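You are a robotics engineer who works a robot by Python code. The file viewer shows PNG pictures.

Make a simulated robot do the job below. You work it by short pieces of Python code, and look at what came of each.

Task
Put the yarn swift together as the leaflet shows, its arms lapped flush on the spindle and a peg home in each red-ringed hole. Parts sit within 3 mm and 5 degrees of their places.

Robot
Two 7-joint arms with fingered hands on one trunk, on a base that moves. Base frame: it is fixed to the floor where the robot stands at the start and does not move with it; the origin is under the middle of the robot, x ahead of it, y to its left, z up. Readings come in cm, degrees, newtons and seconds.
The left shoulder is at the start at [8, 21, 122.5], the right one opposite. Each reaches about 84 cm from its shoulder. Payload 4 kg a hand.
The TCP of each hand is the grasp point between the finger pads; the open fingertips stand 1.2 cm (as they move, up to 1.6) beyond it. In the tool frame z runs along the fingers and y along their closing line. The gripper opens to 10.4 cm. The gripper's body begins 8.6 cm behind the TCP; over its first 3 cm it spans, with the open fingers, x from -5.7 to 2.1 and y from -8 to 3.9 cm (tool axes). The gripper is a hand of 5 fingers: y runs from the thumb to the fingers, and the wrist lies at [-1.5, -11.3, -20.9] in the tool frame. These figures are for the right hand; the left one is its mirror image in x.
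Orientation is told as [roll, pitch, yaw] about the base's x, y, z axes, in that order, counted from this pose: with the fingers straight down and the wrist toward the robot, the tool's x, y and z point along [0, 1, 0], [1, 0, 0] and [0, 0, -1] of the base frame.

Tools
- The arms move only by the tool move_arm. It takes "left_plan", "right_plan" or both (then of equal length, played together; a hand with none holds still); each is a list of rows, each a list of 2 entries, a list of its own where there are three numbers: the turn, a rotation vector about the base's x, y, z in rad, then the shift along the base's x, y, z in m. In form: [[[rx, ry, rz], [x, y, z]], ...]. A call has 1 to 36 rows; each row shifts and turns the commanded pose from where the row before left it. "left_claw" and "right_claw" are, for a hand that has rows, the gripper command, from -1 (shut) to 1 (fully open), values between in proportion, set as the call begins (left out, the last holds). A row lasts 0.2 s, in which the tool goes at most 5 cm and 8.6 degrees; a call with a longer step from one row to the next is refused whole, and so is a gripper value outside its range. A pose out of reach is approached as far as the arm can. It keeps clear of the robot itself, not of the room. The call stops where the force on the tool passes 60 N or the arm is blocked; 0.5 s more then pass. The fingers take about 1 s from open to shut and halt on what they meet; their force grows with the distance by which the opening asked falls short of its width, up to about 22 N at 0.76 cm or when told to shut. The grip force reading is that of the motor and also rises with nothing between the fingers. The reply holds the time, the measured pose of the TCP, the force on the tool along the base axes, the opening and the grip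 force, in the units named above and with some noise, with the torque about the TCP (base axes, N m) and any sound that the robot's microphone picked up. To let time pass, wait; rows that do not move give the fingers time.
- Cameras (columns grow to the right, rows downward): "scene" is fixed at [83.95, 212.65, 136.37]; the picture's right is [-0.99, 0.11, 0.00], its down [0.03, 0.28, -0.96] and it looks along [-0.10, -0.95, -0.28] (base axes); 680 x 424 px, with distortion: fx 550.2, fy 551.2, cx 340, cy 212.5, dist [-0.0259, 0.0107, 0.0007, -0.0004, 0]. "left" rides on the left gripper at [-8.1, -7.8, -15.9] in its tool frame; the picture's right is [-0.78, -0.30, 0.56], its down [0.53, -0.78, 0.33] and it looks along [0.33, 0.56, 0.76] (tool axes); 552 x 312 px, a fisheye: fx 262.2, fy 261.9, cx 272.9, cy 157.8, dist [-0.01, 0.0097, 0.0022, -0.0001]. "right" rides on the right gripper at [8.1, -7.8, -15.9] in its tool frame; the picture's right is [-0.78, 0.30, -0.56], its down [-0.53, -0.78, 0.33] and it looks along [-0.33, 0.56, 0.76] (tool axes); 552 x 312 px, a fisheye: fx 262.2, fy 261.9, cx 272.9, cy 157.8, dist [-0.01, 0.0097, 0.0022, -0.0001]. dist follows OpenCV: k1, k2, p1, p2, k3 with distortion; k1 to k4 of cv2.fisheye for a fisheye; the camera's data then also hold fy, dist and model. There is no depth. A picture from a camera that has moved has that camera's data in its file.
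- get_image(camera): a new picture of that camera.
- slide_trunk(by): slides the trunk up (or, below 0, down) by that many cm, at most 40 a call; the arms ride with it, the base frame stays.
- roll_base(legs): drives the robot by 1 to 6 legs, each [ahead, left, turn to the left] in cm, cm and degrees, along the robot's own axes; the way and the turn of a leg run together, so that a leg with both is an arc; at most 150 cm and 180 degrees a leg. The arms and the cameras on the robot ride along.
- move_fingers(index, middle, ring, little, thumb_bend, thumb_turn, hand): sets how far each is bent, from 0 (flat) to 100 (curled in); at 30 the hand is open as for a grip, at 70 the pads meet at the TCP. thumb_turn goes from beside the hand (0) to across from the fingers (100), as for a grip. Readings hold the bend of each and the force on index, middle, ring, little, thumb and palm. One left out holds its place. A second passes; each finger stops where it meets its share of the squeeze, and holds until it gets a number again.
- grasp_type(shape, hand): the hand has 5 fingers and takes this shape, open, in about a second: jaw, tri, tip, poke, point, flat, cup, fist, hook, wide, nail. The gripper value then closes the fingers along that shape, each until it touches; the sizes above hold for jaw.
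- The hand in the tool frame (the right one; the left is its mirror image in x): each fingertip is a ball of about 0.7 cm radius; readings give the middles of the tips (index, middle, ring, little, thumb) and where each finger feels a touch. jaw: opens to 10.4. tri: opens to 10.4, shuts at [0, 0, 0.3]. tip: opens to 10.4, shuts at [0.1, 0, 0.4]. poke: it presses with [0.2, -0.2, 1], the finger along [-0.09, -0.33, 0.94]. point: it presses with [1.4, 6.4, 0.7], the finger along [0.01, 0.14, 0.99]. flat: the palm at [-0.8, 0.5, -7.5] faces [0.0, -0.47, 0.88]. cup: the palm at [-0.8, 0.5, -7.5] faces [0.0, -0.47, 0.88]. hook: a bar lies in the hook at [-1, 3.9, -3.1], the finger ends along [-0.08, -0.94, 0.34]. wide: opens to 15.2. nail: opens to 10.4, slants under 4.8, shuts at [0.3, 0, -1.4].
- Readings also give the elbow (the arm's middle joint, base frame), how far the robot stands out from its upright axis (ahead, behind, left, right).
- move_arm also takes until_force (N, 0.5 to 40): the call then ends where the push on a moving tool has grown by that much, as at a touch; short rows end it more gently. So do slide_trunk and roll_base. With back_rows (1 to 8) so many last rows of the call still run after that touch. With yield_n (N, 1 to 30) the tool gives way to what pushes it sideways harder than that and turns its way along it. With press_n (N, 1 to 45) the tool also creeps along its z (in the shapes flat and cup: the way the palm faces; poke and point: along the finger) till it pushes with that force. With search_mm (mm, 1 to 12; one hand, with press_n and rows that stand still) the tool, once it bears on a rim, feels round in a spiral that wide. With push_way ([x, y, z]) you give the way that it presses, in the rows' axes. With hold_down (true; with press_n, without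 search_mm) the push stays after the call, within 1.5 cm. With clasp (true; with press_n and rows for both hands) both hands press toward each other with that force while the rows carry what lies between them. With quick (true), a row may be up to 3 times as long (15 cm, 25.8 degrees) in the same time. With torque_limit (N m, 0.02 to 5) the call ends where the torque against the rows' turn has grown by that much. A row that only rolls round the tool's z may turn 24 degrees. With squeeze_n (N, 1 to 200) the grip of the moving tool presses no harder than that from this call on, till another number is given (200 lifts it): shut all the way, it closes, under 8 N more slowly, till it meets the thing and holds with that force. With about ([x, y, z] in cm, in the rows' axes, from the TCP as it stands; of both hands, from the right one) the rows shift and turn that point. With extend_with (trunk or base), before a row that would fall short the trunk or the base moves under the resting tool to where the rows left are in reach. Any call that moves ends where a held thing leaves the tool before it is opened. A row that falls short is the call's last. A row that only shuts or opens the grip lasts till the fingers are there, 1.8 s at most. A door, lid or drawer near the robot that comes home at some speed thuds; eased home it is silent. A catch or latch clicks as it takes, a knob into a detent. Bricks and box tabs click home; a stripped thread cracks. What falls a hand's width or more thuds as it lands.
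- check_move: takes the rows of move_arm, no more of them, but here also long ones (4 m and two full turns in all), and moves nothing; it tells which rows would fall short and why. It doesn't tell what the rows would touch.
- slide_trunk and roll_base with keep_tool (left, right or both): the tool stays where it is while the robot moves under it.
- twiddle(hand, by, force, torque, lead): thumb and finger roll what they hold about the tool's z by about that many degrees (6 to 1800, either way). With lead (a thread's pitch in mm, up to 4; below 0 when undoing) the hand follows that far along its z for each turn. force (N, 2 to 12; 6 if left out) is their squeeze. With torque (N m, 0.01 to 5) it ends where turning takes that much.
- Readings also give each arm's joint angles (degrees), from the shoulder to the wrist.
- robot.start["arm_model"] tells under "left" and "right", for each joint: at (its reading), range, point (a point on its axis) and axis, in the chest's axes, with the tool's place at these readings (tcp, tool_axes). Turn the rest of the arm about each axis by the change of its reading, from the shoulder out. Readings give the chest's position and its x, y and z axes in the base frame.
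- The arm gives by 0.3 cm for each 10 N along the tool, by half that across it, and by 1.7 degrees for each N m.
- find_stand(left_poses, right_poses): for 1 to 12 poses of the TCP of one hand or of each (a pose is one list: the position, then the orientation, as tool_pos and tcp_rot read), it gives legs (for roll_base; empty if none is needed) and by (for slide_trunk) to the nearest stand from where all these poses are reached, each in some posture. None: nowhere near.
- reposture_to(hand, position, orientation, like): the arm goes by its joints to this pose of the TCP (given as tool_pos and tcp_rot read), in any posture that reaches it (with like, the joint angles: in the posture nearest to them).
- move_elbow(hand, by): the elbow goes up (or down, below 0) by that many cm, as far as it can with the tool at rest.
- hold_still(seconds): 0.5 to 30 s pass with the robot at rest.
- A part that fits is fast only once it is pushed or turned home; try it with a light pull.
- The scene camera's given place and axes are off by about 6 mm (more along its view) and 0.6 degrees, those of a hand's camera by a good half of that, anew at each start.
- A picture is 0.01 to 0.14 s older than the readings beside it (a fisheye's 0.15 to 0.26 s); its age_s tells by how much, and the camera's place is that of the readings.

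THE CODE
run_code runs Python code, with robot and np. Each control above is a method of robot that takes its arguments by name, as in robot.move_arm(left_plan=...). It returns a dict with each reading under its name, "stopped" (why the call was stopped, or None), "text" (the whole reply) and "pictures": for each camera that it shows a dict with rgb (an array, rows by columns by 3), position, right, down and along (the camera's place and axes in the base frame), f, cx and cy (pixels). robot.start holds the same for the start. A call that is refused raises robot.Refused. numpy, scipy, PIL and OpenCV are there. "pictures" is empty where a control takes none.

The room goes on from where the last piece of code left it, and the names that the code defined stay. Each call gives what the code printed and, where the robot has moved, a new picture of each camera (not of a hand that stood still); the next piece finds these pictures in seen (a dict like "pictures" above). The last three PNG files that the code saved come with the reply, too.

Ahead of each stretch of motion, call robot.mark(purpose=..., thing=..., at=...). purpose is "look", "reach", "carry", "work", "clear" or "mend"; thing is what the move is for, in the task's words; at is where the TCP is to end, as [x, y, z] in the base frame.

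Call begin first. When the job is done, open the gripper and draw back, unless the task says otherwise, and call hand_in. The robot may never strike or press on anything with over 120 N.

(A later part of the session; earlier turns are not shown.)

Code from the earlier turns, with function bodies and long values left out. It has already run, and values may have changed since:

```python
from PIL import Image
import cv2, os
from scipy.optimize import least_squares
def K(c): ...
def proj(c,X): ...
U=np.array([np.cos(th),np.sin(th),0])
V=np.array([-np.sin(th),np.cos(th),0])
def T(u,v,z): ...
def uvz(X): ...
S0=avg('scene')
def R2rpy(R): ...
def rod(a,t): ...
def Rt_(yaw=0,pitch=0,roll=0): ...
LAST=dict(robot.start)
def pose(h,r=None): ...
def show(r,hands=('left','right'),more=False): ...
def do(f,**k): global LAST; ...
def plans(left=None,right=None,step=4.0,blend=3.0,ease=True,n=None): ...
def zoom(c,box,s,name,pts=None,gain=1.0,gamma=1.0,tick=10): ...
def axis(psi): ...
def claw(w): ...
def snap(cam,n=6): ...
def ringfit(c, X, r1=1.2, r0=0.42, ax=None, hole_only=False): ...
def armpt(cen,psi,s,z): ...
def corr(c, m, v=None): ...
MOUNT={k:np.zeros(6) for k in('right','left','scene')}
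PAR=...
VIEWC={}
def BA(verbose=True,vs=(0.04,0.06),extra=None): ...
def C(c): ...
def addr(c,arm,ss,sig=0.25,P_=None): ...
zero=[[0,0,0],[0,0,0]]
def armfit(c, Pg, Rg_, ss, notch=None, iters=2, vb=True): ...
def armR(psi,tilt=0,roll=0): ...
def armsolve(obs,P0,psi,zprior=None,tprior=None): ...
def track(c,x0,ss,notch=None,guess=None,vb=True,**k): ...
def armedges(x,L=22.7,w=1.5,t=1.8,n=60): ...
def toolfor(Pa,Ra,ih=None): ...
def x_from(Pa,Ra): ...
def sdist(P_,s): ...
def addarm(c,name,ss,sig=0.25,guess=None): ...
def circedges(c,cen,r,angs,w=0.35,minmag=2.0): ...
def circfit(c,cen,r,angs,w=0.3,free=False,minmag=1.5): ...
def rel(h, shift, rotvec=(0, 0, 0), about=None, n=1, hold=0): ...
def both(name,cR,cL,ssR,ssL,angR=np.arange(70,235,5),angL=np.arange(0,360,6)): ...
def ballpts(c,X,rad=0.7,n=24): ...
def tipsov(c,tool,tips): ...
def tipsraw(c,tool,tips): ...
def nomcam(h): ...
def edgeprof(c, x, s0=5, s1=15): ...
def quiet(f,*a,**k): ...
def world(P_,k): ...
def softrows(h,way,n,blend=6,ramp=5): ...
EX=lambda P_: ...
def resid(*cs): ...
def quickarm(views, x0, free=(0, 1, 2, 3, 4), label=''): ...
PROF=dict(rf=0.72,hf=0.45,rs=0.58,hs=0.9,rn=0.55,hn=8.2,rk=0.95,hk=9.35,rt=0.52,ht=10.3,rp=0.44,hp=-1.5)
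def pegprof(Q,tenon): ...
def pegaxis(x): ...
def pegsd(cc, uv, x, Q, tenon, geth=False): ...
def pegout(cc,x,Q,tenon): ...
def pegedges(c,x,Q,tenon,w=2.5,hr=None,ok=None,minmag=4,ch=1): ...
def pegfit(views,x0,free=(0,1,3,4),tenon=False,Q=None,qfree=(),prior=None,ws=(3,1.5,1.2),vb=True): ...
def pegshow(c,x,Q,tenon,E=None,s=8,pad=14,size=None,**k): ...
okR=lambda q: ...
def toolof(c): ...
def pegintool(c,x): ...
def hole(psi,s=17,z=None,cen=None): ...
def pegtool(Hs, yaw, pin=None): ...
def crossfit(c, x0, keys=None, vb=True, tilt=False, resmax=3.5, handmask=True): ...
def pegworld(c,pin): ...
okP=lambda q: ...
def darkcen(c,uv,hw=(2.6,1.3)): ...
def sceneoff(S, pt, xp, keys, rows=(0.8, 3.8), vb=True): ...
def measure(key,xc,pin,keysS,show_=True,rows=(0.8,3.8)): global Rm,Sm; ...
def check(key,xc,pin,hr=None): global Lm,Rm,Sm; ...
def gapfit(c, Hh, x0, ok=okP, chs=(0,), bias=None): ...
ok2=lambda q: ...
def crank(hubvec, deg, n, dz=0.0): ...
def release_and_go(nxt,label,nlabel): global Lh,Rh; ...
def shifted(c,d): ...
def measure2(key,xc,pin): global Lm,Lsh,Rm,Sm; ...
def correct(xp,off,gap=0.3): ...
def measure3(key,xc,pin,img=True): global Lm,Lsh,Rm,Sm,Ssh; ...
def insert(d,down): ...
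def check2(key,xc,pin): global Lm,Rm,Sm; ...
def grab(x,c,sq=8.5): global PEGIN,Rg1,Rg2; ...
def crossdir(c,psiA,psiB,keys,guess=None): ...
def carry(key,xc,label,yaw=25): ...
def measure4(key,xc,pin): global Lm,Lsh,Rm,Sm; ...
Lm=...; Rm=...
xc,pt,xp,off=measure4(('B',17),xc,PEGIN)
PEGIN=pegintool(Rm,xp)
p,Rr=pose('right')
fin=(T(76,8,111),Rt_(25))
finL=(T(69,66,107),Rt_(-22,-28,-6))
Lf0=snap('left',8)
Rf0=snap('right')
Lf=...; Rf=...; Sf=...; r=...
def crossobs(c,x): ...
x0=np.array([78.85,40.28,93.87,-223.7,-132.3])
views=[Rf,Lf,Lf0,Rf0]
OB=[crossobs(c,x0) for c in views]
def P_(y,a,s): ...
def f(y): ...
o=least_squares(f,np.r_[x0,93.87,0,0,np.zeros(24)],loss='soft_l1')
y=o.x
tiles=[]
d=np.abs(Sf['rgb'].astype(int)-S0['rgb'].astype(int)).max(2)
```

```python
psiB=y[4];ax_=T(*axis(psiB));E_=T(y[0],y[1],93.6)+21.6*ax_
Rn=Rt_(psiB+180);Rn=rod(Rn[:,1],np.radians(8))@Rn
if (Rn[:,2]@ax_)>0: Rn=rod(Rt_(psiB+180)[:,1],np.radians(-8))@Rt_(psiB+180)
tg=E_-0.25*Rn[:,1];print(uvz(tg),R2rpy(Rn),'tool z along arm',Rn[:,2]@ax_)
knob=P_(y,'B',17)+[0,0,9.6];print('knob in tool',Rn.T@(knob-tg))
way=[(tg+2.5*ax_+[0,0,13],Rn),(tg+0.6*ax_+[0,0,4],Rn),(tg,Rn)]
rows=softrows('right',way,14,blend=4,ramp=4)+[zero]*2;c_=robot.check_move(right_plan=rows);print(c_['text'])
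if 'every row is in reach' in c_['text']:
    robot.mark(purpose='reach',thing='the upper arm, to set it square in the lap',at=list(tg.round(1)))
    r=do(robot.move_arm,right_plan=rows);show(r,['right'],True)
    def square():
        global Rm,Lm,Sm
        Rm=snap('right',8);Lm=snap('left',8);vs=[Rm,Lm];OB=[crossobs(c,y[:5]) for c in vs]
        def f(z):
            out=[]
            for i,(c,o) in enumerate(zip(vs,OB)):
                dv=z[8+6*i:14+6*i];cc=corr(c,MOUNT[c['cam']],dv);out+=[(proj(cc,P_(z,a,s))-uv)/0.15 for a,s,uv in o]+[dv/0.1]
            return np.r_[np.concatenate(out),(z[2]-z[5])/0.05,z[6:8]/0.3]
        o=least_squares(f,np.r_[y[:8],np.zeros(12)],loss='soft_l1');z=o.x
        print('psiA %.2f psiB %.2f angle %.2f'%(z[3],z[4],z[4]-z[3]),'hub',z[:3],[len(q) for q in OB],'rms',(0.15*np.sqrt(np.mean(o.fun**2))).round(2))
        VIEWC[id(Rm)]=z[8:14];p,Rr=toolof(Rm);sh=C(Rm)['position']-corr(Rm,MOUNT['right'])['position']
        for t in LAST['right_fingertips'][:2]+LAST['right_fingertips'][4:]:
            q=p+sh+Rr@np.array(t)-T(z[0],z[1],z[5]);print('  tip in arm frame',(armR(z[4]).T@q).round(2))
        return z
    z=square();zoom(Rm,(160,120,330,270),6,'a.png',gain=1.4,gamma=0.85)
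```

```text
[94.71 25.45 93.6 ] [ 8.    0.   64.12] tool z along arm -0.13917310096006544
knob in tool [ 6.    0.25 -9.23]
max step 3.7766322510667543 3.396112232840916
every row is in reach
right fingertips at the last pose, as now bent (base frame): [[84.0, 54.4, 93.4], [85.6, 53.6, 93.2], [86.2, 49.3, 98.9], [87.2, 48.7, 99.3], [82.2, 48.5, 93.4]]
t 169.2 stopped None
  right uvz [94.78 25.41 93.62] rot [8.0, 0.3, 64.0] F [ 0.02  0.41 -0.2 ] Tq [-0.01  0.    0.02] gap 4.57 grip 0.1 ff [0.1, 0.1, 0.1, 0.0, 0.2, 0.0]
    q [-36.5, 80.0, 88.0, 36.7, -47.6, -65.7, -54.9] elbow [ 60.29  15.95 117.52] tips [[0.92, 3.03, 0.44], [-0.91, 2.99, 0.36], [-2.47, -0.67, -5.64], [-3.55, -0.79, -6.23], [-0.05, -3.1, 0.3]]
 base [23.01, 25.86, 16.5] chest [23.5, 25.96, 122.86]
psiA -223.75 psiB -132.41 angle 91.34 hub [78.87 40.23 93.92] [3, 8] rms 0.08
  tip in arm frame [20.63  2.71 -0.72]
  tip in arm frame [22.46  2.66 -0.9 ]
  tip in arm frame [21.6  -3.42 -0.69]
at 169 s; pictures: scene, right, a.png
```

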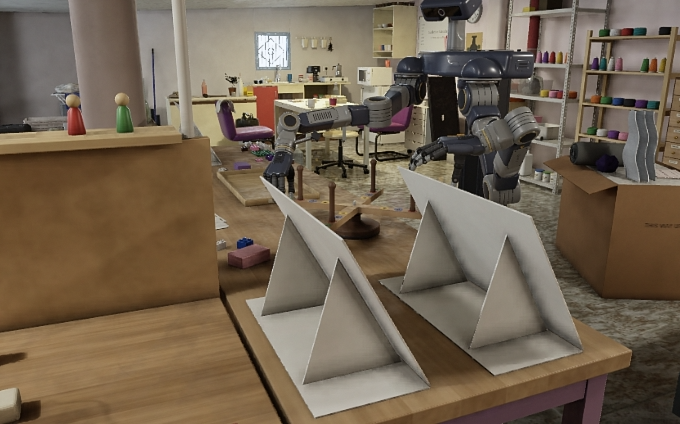

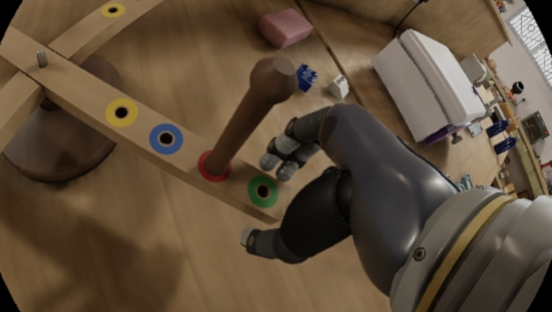

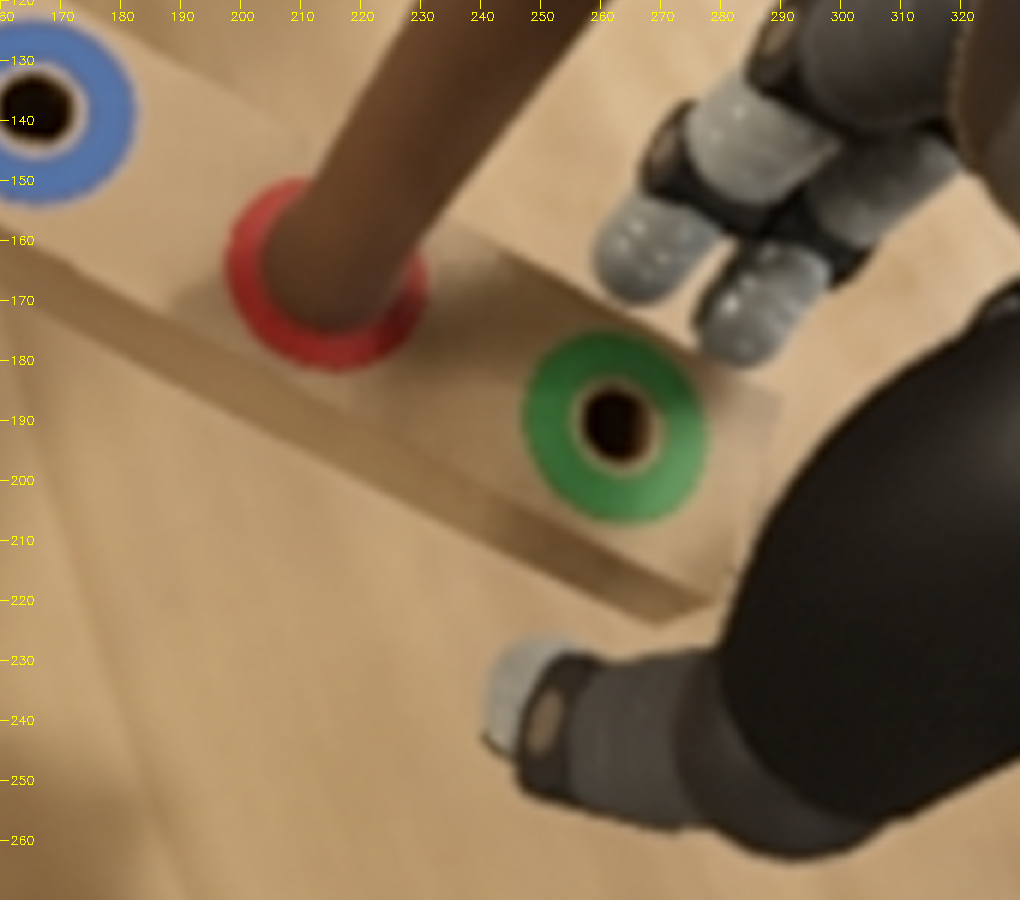

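```python
p,Rr=pose('right');ty=Rr[:,1]*[1,1,0];ty/=np.linalg.norm(ty)
robot.mark(purpose='work',thing='the upper arm, set square in the lap',at=list((p-ty*1.0).round(1)))
r=do(robot.move_arm,right_plan=[rel('right',-ty*s)[0] for s in(0.25,0.25,0.2,0.15,0.1,0.05)]+[zero]*2,until_force=3);show(r,['right'])
z=square()
```

```text
t 171.0 stopped None
  right uvz [94.06 24.8  93.72] rot [8.0, 0.3, 64.0] F [-0.64  0.29 -0.4 ] Tq [0.03 0.02 0.01] gap 4.57 grip 0.0 ff [0.1, 0.0, 0.0, 0.0, 0.0, 0.0]
psiA -223.61 psiB -133.17 angle 90.44 hub [78.87 40.17 93.92] [2, 7] rms 0.07
  tip in arm frame [20.58  2.11 -0.58]
  tip in arm frame [22.4   2.09 -0.76]
  tip in arm frame [21.63 -4.01 -0.54]
at 171 s; pictures: scene, right
```

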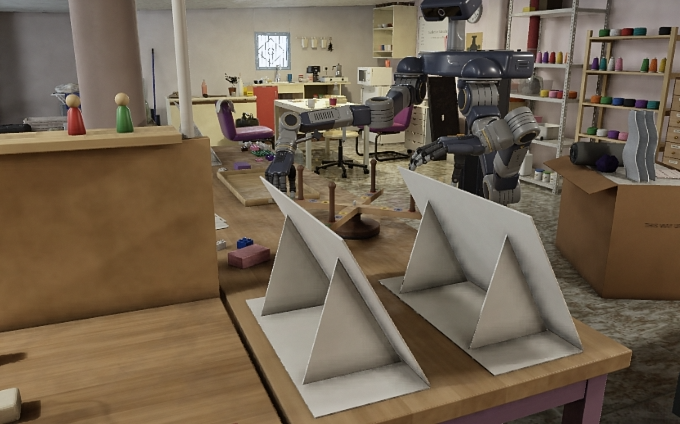

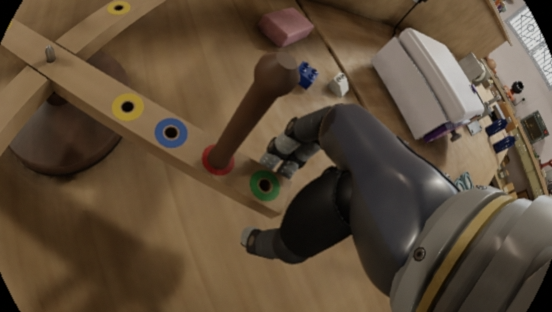

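```python
r=do(robot.move_arm,right_plan=rel('right',-ty*0.15,n=2)+[zero]);p,Rr=pose('right')
fin=(T(78,9,111),Rt_(25))
robot.mark(purpose='clear',thing='the finished yarn swift',at=list(fin[0].round(1)))
way=[(p+ty*0.9+0.4*ax_+[0,0,0.3],Rr),(p+ty*0.9+3*ax_+[0,0,5],Rr),(p+T(-2,-8,14),Rt_(40)),fin]
r=do(robot.move_arm,right_plan=softrows('right',way,15,blend=3,ramp=5)+[zero]*2);show(r,more=True)
y[:8]=z[:8]
z=square();Sf=snap('scene',6);Rf,Lf=Rm,Lm;VIEWC[id(Lf)]=z[14:20]
for key,vs in [(('A',-17),[Lf]),(('B',-17),[Lf]),(('A',17),[Lf,Rf]),(('B',17),[Lf,Rf])]:
    Hh=uvz(P_(z,*key));x,_,E=pegfit([(c,dict(ch=0)) for c in vs],np.r_[Hh,0,0],free=(0,1,2,3,4),prior=lambda q:np.r_[(q[:2]-Hh[:2])/0.06,q[3:]/2],ws=(2,1.3,1.2),vb=False)
    print(key,'offset',x[:3]-Hh,'lean',x[3:])
zoom(Lf,(280,0,552,270),4,'a.png',gain=1.15);zoom(Sf,(275,145,440,250),7,'b.png',gain=1.15);
```

```text
max step 3.25955702046311 3.0147868274303997
t 175.4 stopped None
  left uvz [ 69.22  65.94 107.21] rot [-6.0, -27.9, -5.4] F [ 0.72  0.31 -0.3 ] Tq [-0.   -0.04 -0.02] gap 10.36 grip 0.1 ff [0.0, 0.0, 0.0, 0.1, 0.0, 0.1]
    q [78.3, 42.6, -13.6, 88.4, 81.0, -103.9, -46.9] elbow [40.92 57.8  99.46] tips [[-0.63, 5.86, 0.28], [1.05, 5.9, 0.4], [2.83, 6.0, 0.0], [4.33, 5.67, -1.94], [0.03, -5.87, 0.18]]
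  right uvz [ 77.97   9.02 110.88] rot [0.3, -0.2, 41.4] F [0.39 0.61 0.8 ] Tq [0.03 0.02 0.01] gap 4.57 grip 0.2 ff [0.1, 0.0, 0.0, 0.1, 0.0, 0.0]
    q [-63.6, 93.2, 72.2, 107.8, -63.7, -91.7, -65.2] elbow [ 49.15  24.85 124.06] tips [[0.92, 3.03, 0.44], [-0.91, 2.99, 0.36], [-2.47, -0.67, -5.64], [-3.55, -0.79, -6.23], [-0.05, -3.1, 0.3]]
 base [23.01, 25.86, 16.5] chest [23.61, 26.04, 122.93]
psiA -223.72 psiB -133.41 angle 90.32 hub [78.94 40.28 93.99] [9, 8] rms 0.08
  tip in arm frame [ 20.96 -20.16  16.58]
  tip in arm frame [ 22.65 -20.87  16.65]
  tip in arm frame [ 19.61 -26.22  16.69]
('A', -17) offset [-0.01 -0.02 -0.09] lean [-0.11 -0.31]
('B', -17) offset [ 0.09 -0.16 -0.23] lean [ 0.35 -0.45]
('A', 17) offset [ 0.02  0.04 -0.03] lean [ 0.03 -0.39]
('B', 17) offset [0.01 0.02 0.02] lean [-0.16 -0.1 ]
at 175 s; pictures: scene, right, a.png, b.png
```

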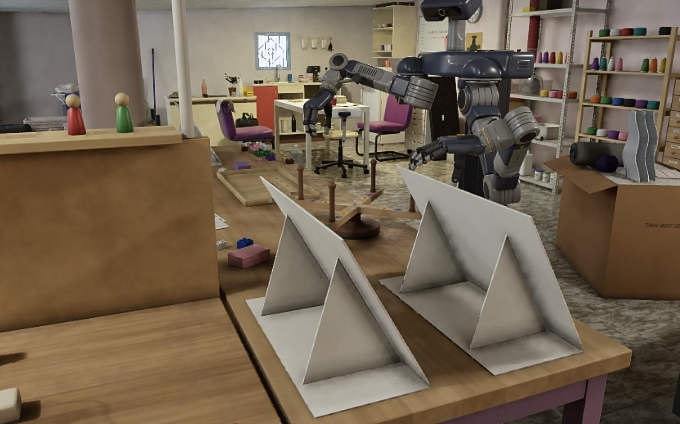

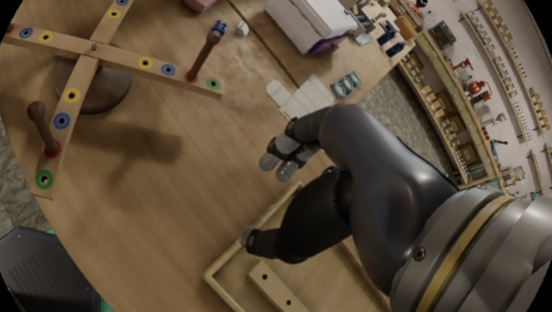

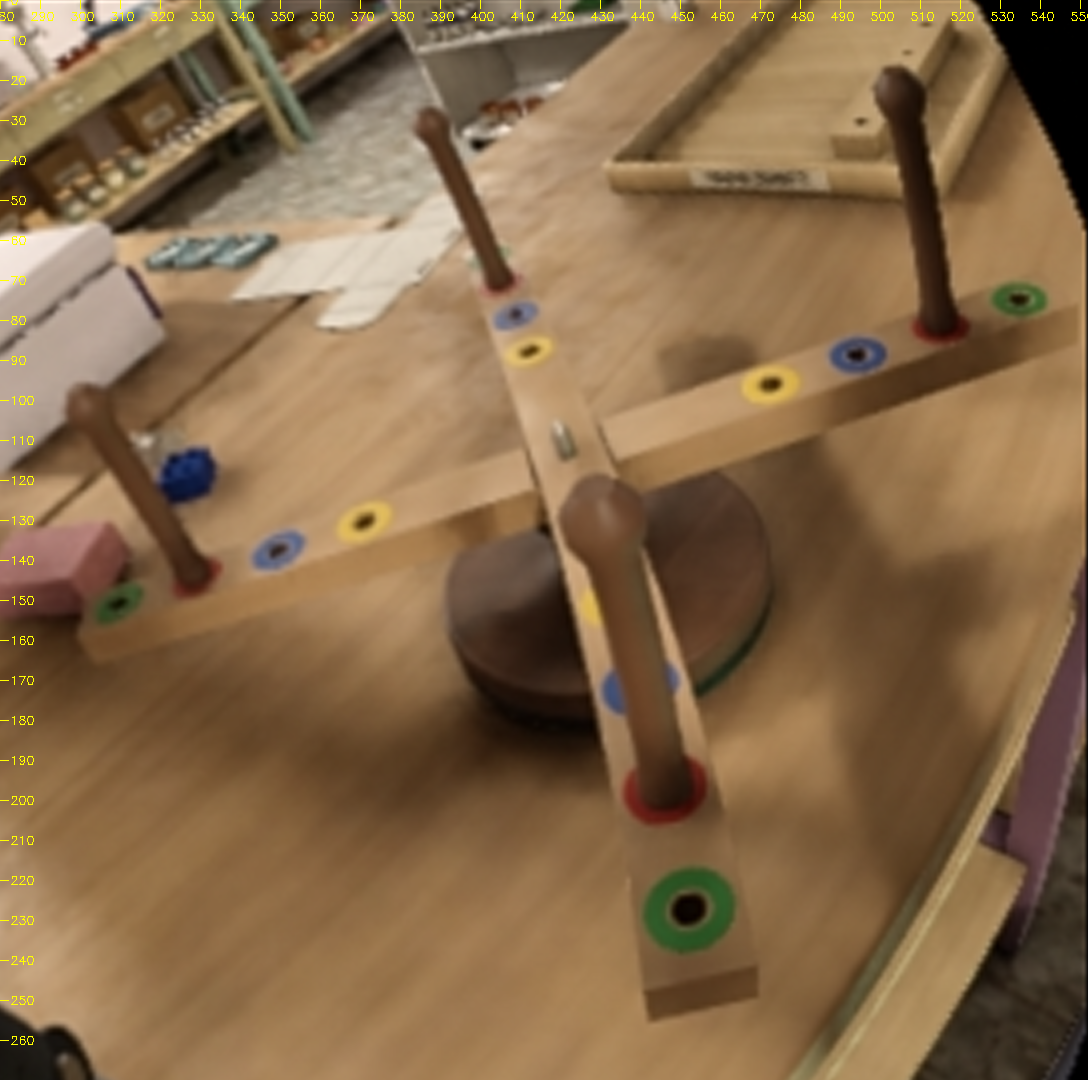

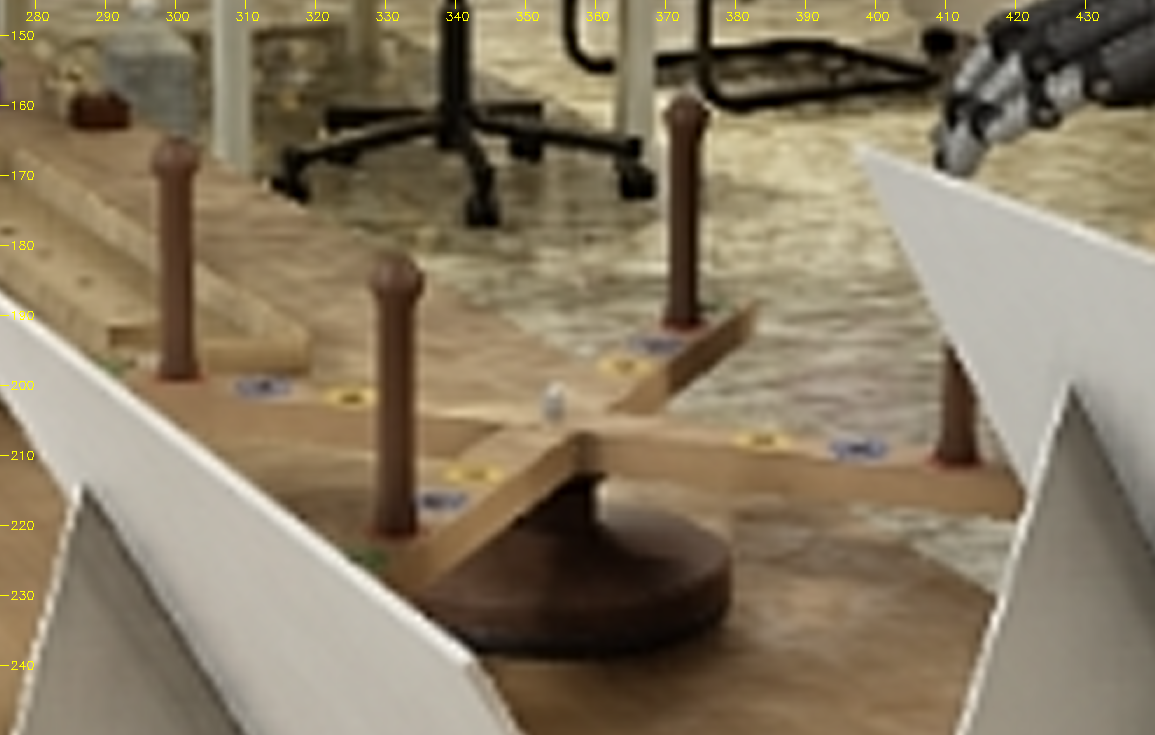

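Request:
hand_in()

```text
Handed in.
```

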